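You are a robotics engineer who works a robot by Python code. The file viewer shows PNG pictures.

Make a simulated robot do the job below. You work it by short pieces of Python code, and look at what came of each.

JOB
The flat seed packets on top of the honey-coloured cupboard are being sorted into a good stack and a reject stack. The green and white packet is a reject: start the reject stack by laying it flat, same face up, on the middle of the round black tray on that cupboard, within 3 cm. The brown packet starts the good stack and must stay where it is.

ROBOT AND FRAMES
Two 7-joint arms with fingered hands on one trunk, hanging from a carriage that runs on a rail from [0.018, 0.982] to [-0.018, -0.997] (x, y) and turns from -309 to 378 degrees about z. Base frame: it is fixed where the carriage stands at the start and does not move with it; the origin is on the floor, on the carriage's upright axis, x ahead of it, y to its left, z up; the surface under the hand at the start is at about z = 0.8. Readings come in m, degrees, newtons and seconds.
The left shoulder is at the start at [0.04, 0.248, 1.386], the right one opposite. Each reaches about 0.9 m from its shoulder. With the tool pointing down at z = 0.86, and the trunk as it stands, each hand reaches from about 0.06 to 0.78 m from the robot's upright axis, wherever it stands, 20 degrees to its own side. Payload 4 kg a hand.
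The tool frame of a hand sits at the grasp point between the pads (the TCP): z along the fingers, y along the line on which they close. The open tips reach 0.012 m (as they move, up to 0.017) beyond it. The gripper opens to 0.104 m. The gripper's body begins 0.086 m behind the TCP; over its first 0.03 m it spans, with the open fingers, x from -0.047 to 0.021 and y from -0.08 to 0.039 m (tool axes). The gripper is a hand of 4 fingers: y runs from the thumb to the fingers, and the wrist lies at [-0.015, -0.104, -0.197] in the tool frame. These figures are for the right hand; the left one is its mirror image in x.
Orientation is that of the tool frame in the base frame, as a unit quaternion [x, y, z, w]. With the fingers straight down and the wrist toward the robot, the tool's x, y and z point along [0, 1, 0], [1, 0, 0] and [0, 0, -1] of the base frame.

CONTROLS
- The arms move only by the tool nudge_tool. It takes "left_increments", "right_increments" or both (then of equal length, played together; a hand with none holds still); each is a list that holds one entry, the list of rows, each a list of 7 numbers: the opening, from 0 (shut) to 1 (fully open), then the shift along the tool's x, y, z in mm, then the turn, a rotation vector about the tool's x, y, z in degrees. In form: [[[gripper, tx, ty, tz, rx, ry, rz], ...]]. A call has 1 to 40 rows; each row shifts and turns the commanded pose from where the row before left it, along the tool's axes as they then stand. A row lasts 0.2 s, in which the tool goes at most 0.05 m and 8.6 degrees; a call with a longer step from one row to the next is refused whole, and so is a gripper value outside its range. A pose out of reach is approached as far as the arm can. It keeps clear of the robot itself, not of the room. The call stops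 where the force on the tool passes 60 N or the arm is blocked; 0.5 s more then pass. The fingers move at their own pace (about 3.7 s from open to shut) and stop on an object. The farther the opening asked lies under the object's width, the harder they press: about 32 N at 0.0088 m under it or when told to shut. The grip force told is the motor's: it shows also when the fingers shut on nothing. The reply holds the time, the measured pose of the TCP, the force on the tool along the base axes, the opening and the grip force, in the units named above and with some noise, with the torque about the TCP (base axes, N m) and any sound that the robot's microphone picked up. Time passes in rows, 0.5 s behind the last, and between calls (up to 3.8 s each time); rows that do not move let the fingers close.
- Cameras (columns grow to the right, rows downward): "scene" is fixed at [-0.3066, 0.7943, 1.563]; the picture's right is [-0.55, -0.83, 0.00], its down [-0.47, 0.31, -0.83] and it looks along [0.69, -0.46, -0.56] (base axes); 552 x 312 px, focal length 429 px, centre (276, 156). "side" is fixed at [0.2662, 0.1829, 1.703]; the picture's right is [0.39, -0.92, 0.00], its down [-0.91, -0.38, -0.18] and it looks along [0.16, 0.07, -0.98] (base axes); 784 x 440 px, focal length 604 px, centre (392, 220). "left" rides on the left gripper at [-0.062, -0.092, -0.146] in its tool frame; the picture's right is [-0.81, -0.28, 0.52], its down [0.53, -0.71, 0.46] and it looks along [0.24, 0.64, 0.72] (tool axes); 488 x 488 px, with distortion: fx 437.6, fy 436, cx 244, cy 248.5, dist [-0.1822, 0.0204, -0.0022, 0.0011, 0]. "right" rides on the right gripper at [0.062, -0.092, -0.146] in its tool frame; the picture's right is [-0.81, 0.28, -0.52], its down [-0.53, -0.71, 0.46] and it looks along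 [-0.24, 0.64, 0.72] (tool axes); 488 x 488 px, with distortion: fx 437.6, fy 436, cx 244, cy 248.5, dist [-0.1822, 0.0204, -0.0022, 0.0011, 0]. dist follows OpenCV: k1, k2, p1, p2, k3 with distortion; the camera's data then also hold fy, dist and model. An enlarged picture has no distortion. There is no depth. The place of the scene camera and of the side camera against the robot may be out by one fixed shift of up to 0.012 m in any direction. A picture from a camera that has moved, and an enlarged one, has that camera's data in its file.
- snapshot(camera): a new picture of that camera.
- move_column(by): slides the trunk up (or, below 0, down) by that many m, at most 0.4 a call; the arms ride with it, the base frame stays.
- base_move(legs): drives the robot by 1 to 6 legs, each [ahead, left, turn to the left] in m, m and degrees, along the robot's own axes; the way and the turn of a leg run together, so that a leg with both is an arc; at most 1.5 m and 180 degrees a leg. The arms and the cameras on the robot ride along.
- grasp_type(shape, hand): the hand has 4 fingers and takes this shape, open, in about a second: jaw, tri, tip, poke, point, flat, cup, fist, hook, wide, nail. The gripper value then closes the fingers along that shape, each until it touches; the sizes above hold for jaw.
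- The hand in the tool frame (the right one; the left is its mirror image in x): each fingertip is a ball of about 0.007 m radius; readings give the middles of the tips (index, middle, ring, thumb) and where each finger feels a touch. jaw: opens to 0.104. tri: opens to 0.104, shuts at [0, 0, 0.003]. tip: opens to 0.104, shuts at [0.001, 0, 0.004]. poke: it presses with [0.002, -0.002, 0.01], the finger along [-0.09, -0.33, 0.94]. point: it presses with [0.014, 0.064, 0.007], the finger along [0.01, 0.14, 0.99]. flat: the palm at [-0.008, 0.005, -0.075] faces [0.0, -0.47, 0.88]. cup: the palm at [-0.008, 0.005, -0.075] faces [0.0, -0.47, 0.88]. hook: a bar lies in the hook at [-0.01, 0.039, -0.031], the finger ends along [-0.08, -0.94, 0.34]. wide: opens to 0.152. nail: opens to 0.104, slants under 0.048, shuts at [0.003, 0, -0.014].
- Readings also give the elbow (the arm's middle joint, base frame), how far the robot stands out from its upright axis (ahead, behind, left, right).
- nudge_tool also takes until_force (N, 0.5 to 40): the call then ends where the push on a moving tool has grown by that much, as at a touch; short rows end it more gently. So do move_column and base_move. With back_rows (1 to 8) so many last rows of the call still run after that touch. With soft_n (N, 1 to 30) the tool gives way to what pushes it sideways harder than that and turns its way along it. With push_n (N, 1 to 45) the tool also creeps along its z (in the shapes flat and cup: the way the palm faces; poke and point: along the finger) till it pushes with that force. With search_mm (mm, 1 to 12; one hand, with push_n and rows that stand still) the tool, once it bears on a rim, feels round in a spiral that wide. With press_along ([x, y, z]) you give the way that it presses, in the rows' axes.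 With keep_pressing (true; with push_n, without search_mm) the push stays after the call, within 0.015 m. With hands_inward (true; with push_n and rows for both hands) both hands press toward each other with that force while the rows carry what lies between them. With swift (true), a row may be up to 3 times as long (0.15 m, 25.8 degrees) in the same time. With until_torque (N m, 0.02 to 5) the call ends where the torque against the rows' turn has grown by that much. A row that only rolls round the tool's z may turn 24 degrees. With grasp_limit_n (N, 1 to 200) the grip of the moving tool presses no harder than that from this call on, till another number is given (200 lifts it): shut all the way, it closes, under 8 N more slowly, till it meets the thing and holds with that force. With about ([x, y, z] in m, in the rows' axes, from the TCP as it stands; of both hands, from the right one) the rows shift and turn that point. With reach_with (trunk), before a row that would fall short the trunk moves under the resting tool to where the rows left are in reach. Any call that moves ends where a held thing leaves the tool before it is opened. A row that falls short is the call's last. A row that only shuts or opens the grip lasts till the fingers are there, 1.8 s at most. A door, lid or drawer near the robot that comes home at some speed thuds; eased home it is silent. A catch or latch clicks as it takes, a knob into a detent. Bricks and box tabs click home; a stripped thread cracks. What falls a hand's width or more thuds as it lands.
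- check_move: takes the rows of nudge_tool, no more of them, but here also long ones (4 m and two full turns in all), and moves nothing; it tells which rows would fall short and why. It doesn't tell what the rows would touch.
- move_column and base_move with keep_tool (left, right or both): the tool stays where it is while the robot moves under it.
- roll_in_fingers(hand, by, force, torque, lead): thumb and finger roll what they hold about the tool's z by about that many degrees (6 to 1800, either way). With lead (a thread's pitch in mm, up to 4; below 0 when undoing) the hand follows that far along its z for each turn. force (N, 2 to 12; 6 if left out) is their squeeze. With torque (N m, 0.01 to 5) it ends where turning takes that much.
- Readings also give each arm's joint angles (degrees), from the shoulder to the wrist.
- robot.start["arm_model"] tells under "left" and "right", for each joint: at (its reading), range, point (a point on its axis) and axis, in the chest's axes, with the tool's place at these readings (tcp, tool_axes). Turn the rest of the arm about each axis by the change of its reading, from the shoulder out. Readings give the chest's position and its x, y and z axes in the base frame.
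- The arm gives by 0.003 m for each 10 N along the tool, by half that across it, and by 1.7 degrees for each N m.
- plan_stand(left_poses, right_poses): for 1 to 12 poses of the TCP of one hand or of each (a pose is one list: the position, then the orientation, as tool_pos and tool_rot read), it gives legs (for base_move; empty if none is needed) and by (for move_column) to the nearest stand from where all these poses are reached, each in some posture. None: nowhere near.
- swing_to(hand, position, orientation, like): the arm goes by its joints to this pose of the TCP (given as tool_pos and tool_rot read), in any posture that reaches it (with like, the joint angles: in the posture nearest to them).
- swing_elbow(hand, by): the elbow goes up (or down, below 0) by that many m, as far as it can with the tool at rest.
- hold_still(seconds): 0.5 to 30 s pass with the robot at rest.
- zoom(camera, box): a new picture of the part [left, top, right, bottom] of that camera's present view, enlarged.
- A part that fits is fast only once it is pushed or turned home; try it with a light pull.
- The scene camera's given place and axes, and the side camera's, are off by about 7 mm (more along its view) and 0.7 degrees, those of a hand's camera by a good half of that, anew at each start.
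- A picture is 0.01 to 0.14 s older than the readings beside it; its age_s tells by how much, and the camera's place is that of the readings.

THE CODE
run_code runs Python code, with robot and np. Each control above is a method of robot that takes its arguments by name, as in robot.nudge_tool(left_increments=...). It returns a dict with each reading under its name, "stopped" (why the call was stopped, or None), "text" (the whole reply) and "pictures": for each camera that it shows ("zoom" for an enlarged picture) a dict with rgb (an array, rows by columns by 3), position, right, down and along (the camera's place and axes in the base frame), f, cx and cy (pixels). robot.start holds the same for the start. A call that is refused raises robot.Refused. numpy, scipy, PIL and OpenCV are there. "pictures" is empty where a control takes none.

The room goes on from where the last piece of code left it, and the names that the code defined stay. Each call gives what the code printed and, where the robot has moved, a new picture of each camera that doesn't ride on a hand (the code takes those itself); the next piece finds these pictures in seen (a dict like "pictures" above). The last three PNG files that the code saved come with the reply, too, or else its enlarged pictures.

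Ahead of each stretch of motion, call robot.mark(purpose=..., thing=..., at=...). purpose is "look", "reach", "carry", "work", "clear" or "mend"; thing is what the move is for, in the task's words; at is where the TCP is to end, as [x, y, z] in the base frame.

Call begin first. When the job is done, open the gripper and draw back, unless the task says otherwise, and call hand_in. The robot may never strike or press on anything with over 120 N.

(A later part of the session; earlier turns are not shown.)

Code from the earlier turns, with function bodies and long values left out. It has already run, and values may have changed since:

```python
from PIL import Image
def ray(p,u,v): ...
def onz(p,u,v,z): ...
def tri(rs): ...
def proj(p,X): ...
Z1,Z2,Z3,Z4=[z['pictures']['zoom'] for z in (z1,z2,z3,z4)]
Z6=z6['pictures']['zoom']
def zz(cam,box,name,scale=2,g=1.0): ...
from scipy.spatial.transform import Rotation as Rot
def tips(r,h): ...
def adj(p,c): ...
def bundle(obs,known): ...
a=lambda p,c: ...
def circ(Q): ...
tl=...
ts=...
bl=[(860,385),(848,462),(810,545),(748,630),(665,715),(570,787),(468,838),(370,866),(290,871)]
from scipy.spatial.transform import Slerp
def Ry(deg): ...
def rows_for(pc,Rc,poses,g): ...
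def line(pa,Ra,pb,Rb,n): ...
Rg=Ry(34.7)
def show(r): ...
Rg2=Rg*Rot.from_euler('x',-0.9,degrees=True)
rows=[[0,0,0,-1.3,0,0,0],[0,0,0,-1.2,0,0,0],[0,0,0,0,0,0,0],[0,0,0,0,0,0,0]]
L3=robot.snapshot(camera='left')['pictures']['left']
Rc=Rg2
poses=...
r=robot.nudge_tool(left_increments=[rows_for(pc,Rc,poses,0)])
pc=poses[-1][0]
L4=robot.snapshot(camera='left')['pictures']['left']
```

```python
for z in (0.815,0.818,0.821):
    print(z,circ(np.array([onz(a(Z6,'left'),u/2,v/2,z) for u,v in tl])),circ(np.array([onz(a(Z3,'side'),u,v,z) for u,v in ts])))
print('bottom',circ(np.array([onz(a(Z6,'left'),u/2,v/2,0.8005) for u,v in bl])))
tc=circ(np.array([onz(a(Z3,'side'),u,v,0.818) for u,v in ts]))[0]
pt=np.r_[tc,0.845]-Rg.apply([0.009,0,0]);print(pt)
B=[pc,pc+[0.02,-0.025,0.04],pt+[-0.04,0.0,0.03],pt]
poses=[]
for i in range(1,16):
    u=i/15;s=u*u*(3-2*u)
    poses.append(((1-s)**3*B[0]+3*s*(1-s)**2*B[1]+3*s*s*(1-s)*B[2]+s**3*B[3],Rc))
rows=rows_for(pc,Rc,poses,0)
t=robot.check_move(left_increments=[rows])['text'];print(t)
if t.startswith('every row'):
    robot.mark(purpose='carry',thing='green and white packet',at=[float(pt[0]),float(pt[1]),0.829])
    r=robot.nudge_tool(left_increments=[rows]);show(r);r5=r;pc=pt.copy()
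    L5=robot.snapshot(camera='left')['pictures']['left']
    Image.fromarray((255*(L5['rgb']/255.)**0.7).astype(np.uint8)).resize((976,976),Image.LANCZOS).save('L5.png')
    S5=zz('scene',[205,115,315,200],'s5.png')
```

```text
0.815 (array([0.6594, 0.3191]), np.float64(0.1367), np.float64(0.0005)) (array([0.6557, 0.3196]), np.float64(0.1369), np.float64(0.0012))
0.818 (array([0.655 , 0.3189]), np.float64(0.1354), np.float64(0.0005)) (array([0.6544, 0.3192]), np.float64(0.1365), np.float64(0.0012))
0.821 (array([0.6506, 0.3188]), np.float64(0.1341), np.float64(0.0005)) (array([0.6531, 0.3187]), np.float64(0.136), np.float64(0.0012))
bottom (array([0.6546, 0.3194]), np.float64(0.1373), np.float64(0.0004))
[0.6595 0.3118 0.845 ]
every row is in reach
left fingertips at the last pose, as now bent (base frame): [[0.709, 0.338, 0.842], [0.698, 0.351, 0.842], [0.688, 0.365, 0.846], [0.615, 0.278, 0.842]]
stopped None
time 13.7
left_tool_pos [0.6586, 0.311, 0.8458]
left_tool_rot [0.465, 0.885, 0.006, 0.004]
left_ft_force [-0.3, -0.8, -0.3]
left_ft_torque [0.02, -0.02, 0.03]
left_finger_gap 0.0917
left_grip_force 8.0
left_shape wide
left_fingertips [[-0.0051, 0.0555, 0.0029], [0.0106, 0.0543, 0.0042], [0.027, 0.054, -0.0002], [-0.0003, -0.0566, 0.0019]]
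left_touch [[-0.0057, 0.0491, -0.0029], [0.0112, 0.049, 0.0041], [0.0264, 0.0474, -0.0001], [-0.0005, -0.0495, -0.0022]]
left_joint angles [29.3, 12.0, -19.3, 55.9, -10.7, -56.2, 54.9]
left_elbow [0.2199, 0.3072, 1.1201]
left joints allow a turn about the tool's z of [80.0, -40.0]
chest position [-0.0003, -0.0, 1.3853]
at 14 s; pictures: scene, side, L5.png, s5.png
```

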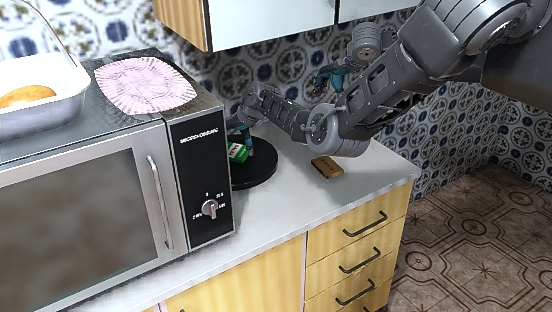

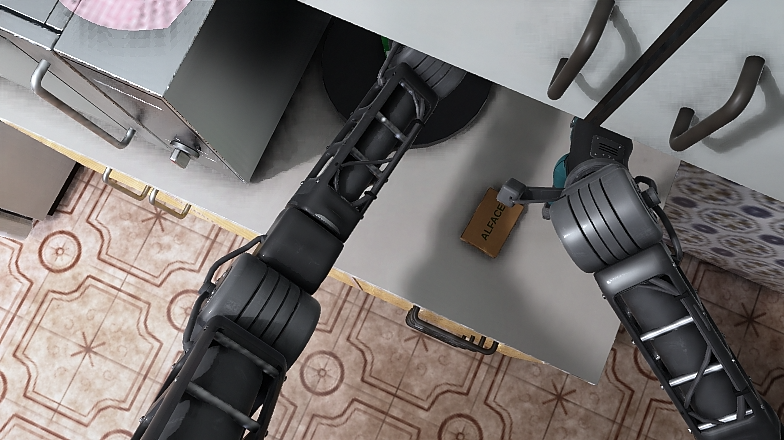

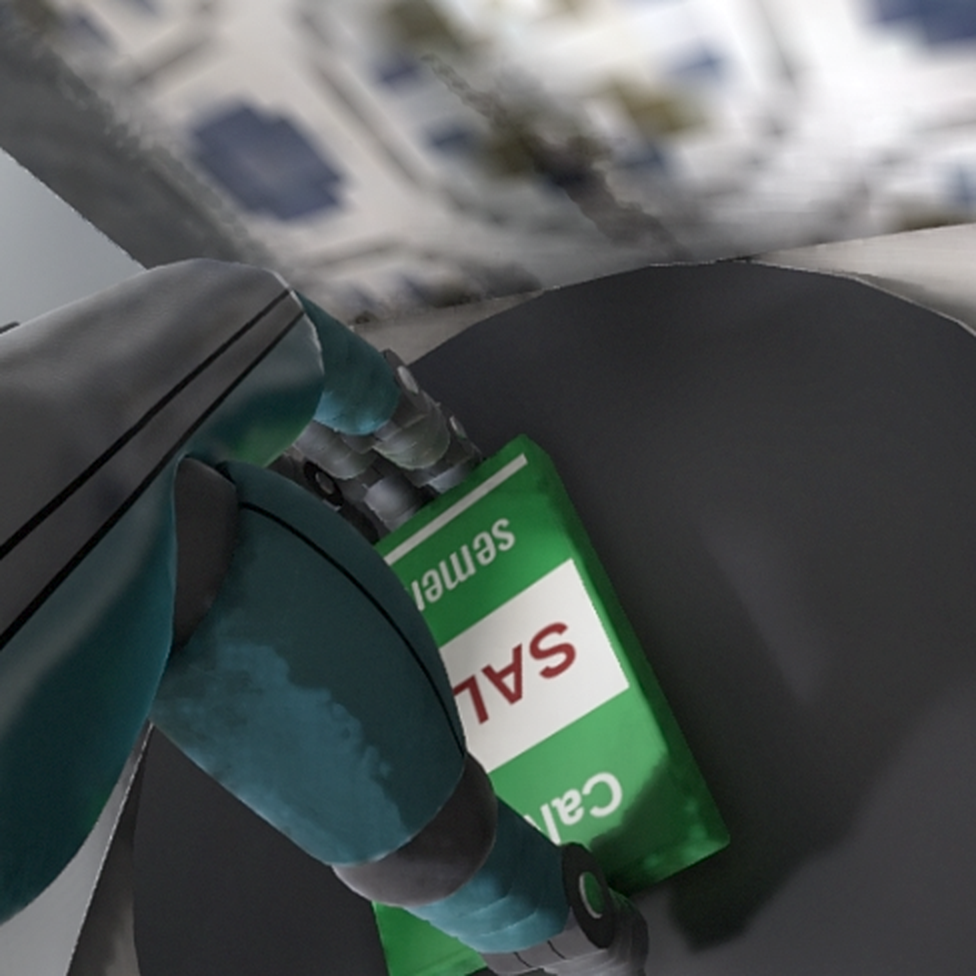

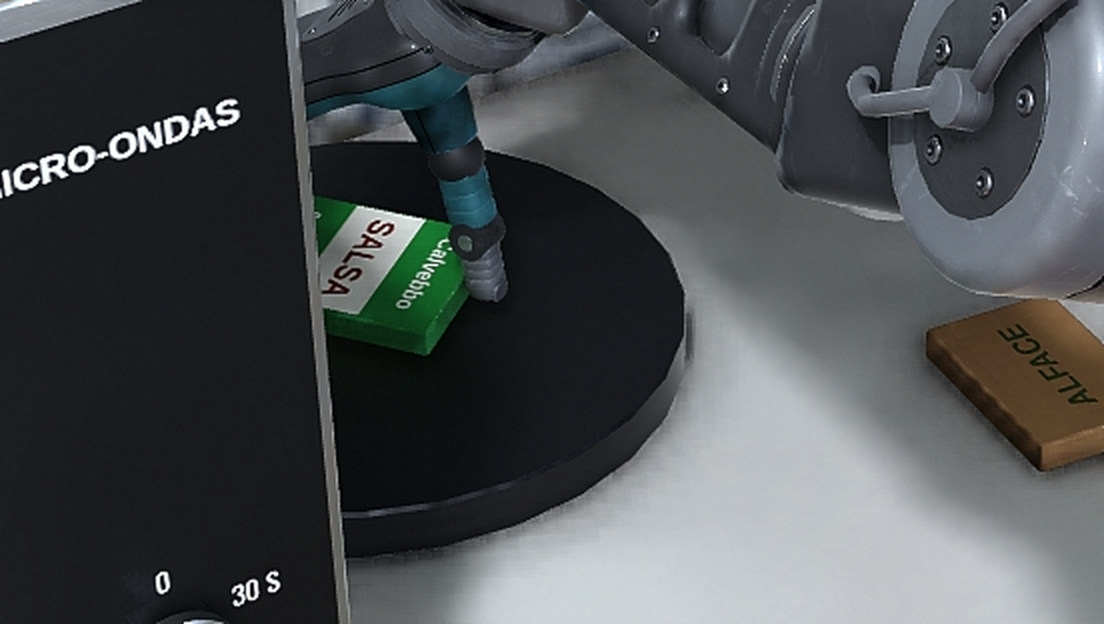

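```python
rim=[(418,358),(480,320),(560,286),(650,266),(750,261),(855,279),(965,327),(134,850),(135,950)]
print(circ(np.array([onz(a(L5,'left'),u/2,v/2,0.818) for u,v in rim])))
robot.mark(purpose='carry',thing='green and white packet',at=[float(pt[0]),float(pt[1]),0.829])
poses=[(np.r_[pt[:2],z],Rc) for z in (0.841,0.837,0.834,0.832,0.8305,0.829,0.828,0.827,0.826,0.825,0.824)]
r=robot.nudge_tool(left_increments=[rows_for(pc,Rc,poses,0)],until_force=2.5);show(r);r6=r
print(tips(r,'left'))
L6=robot.snapshot(camera='left')['pictures']['left']
Image.fromarray((255*(L6['rgb']/255.)**0.7).astype(np.uint8)).resize((976,976),Image.LANCZOS).save('L6.png')
S6=zz('scene',[210,130,290,190],'s6.png',g=0.7)
```

```text
(array([0.6523, 0.3203]), np.float64(0.1389), np.float64(0.0003))
stopped stopped in row 5 (left hand): the force on the tool changed by as much as was asked; the commanded pose now lies on the row's line, as far along as the tool got
time 15.2
left_tool_pos [0.6593, 0.3109, 0.8345]
left_tool_rot [0.464, 0.886, 0.006, 0.003]
left_ft_force [-1.2, -0.2, 0.4]
left_ft_torque [0.0, 0.02, 0.03]
left_finger_gap 0.0919
left_grip_force 7.9
left_shape wide
left_fingertips [[-0.0058, 0.0538, 0.0031], [0.0109, 0.053, 0.0042], [0.0284, 0.0541, 0.0011], [-0.0001, -0.0579, 0.0021]]
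left_touch [[-0.0078, 0.0482, -0.0019], [0.011, 0.049, 0.0026], [0.0283, 0.0479, 0.0011], [-0.0003, -0.0498, -0.0022]]
left_joint angles [29.9, 11.4, -19.6, 52.8, -11.6, -54.0, 55.9]
left_elbow [0.2269, 0.3023, 1.122]
left joints allow a turn about the tool's z of [80.0, -40.0]
chest position [-0.0002, -0.0, 1.3853]
[[0.7069 0.3368 0.8321]
 [0.6967 0.3501 0.831 ]
 [0.6876 0.3651 0.8341]
 [0.6118 0.2779 0.8316]]
at 15 s; pictures: scene, side, L6.png, s6.png
```

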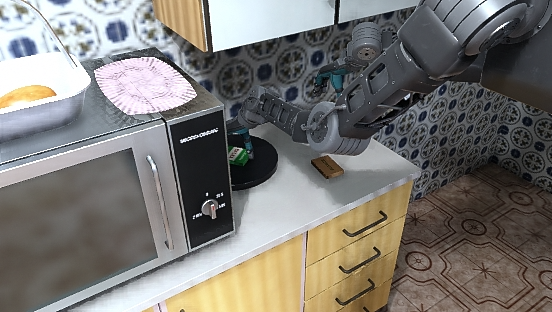

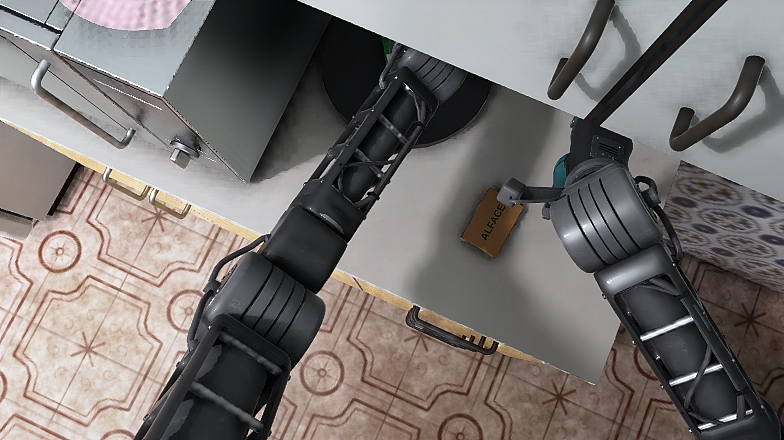

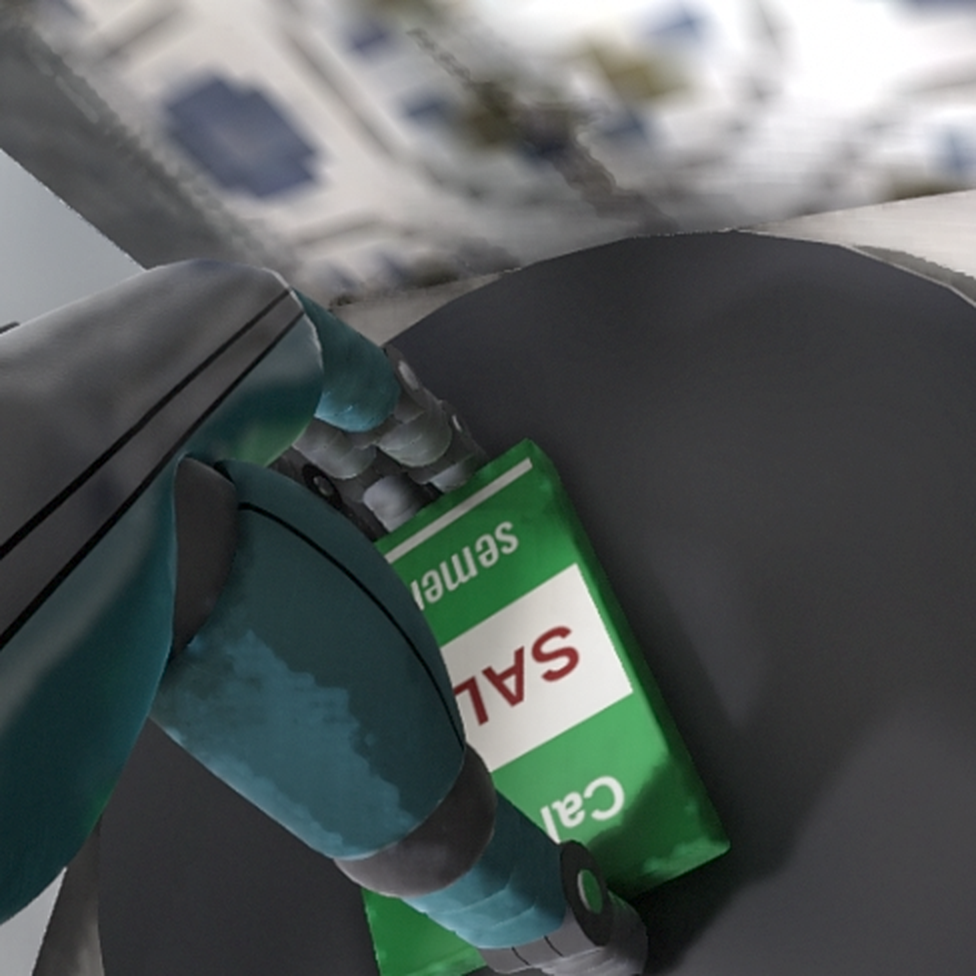

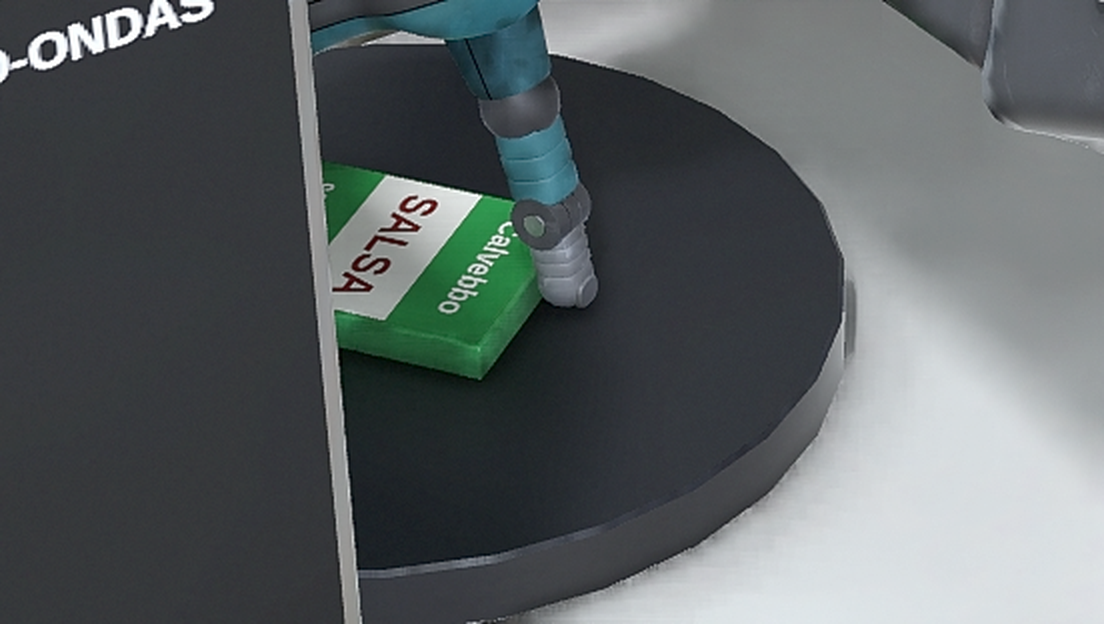

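```python
end=np.array([0.42,0.32,0.96])
robot.mark(purpose='clear',thing='green and white packet',at=end.tolist())
r=robot.nudge_tool(left_increments=[[[0.8,0,0,1.0,0,0,0],[0.8,0,0,0,0,0,0],[0.8,0,0,0,0,0,0],[0.8,0,0,0,0,0,0]]]);show(r);r7=r
if r['left_finger_gap']>0.108 and not any(t is not None for t in r.get('left_touch',[])):
    pc=np.array(r['left_tool_pos'])
    B=[pc,pc+[0,0,0.09],end+[0.13,0,0],end]
    sl=Slerp([0,1],Rot.concatenate([Rc,Ry(10)]));poses=[]
    for i in range(1,15):
        u=i/14;s=u*u*(3-2*u)
        poses.append(((1-s)**3*B[0]+3*s*(1-s)**2*B[1]+3*s*s*(1-s)*B[2]+s**3*B[3],sl(min(1,max(0,(s-0.2)/0.8)))))
    r=robot.nudge_tool(left_increments=[rows_for(pc,Rc,poses,0.8)]);show(r)
L7=robot.snapshot(camera='left')['pictures']['left']
Image.fromarray((255*(L7['rgb']/255.)**0.7).astype(np.uint8)).resize((976,976),Image.LANCZOS).save('L7.png')
S7=zz('scene',[210,130,290,190],'s7.png',g=0.7)
D7=zz('side',[280,0,540,170],'d7.png',scale=1)
```

```text
stopped None
time 16.5
left_tool_pos [0.6589, 0.3106, 0.8312]
left_tool_rot [0.466, 0.885, 0.005, 0.004]
left_ft_force [-1.4, -0.8, 0.6]
left_mean force [-0.37, 0.15, 0.27]
left_ft_torque [0.01, -0.01, -0.03]
left_finger_gap 0.1182
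left_grip_force 0.1
left_shape wide
left_fingertips [[-0.0058, 0.0643, 0.0013], [0.0109, 0.0674, -0.0009], [0.0284, 0.0679, -0.0043], [-0.0005, -0.0697, -0.0031]]
left_joint angles [29.9, 11.3, -19.6, 52.6, -11.6, -53.8, 55.9]
left_elbow [0.2269, 0.3023, 1.122]
left joints allow a turn about the tool's z of [80.0, -40.0]
chest position [-0.0003, -0.0, 1.3853]
stopped None
time 19.8
left_tool_pos [0.4222, 0.3207, 0.9614]
left_tool_rot [0.642, 0.767, 0.002, 0.001]
left_ft_force [0.3, 0.3, -0.2]
left_ft_torque [0.03, 0.04, -0.02]
left_finger_gap 0.1212
left_grip_force 0.0
left_shape wide
left_fingertips [[-0.0062, 0.0679, -0.0019], [0.0109, 0.0674, -0.0009], [0.0284, 0.0679, -0.0043], [0.0002, -0.0674, -0.0041]]
left_joint angles [-18.4, 36.9, -3.8, 125.7, 12.6, -68.1, 36.1]
left_elbow [-0.0127, 0.4424, 1.1302]
left joints allow a turn about the tool's z of [230.0, -100.0]
chest position [0.0001, 0.0006, 1.3853]
at 20 s; pictures: scene, side, L7.png, s7.png, d7.png
```

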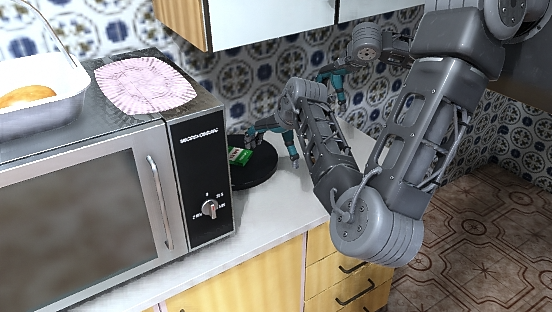

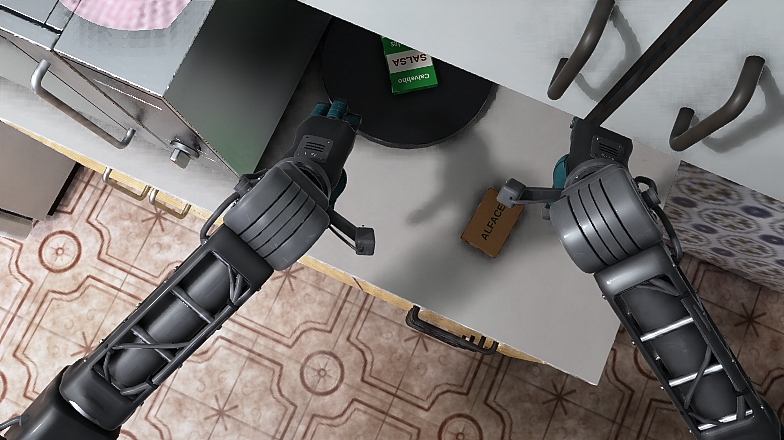

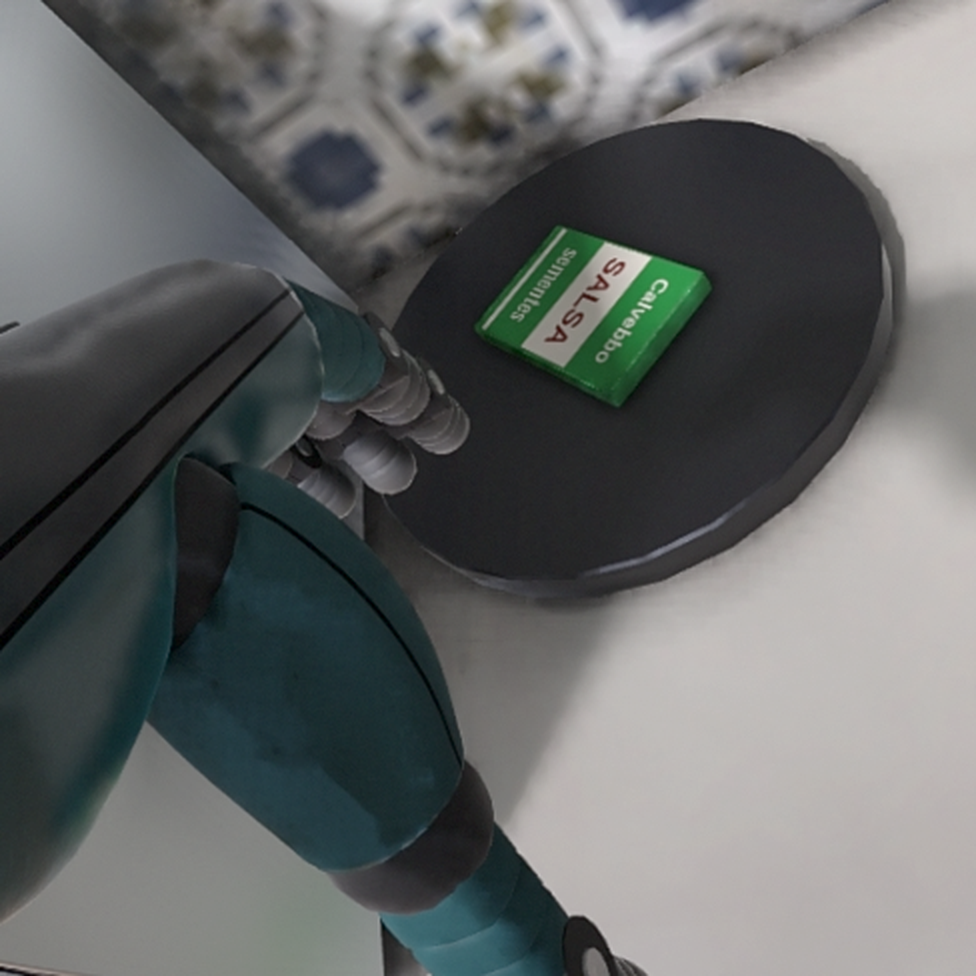

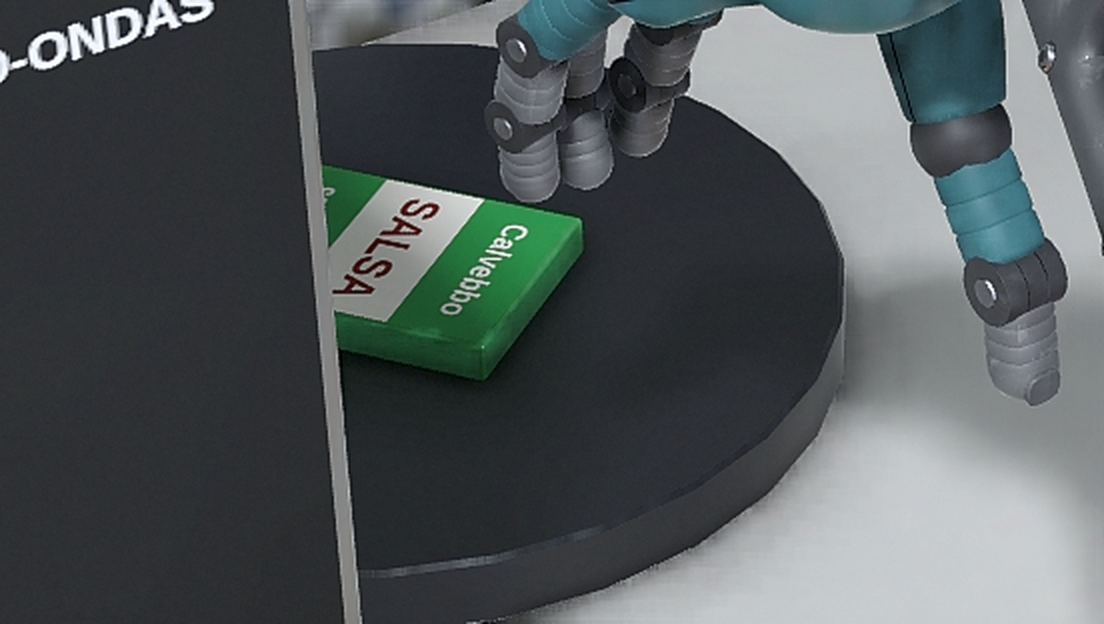

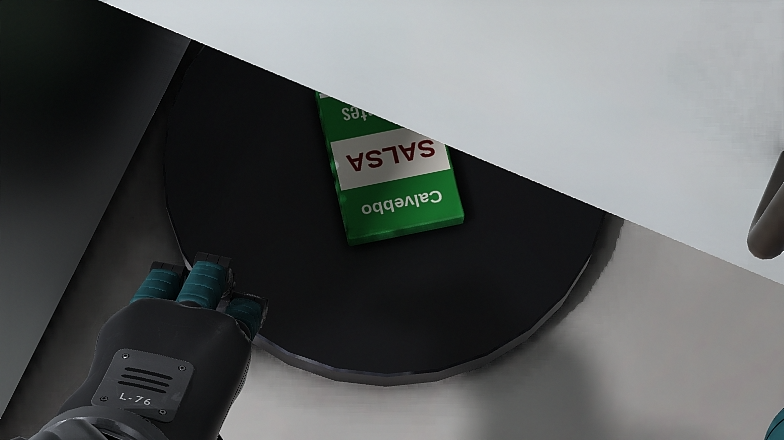

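```python
rim=[(395,322),(455,235),(540,170),(640,128),(750,123),(830,160),(880,245),(878,325),(840,400),(725,516),(655,555),(580,577),(460,568),(405,525)]
cc=circ(np.array([onz(a(L7,'left'),u/2,v/2,0.821) for u,v in rim]))
Pq=np.array([onz(a(L7,'left'),u/2,v/2,0.833) for u,v in [(475,326),(557,225),(703,271),(611,391)]])
print(cc,Pq.mean(0),np.linalg.norm(Pq.mean(0)[:2]-cc[0]))
```

```text
(array([0.6541, 0.3193]), np.float64(0.1351), np.float64(0.0009)) [0.6564 0.3182 0.833 ] 0.0025602683754489077
at 20 s; pictures: none, as the robot has not moved
```

Request:
hand_in()

```text
Handed in.
```

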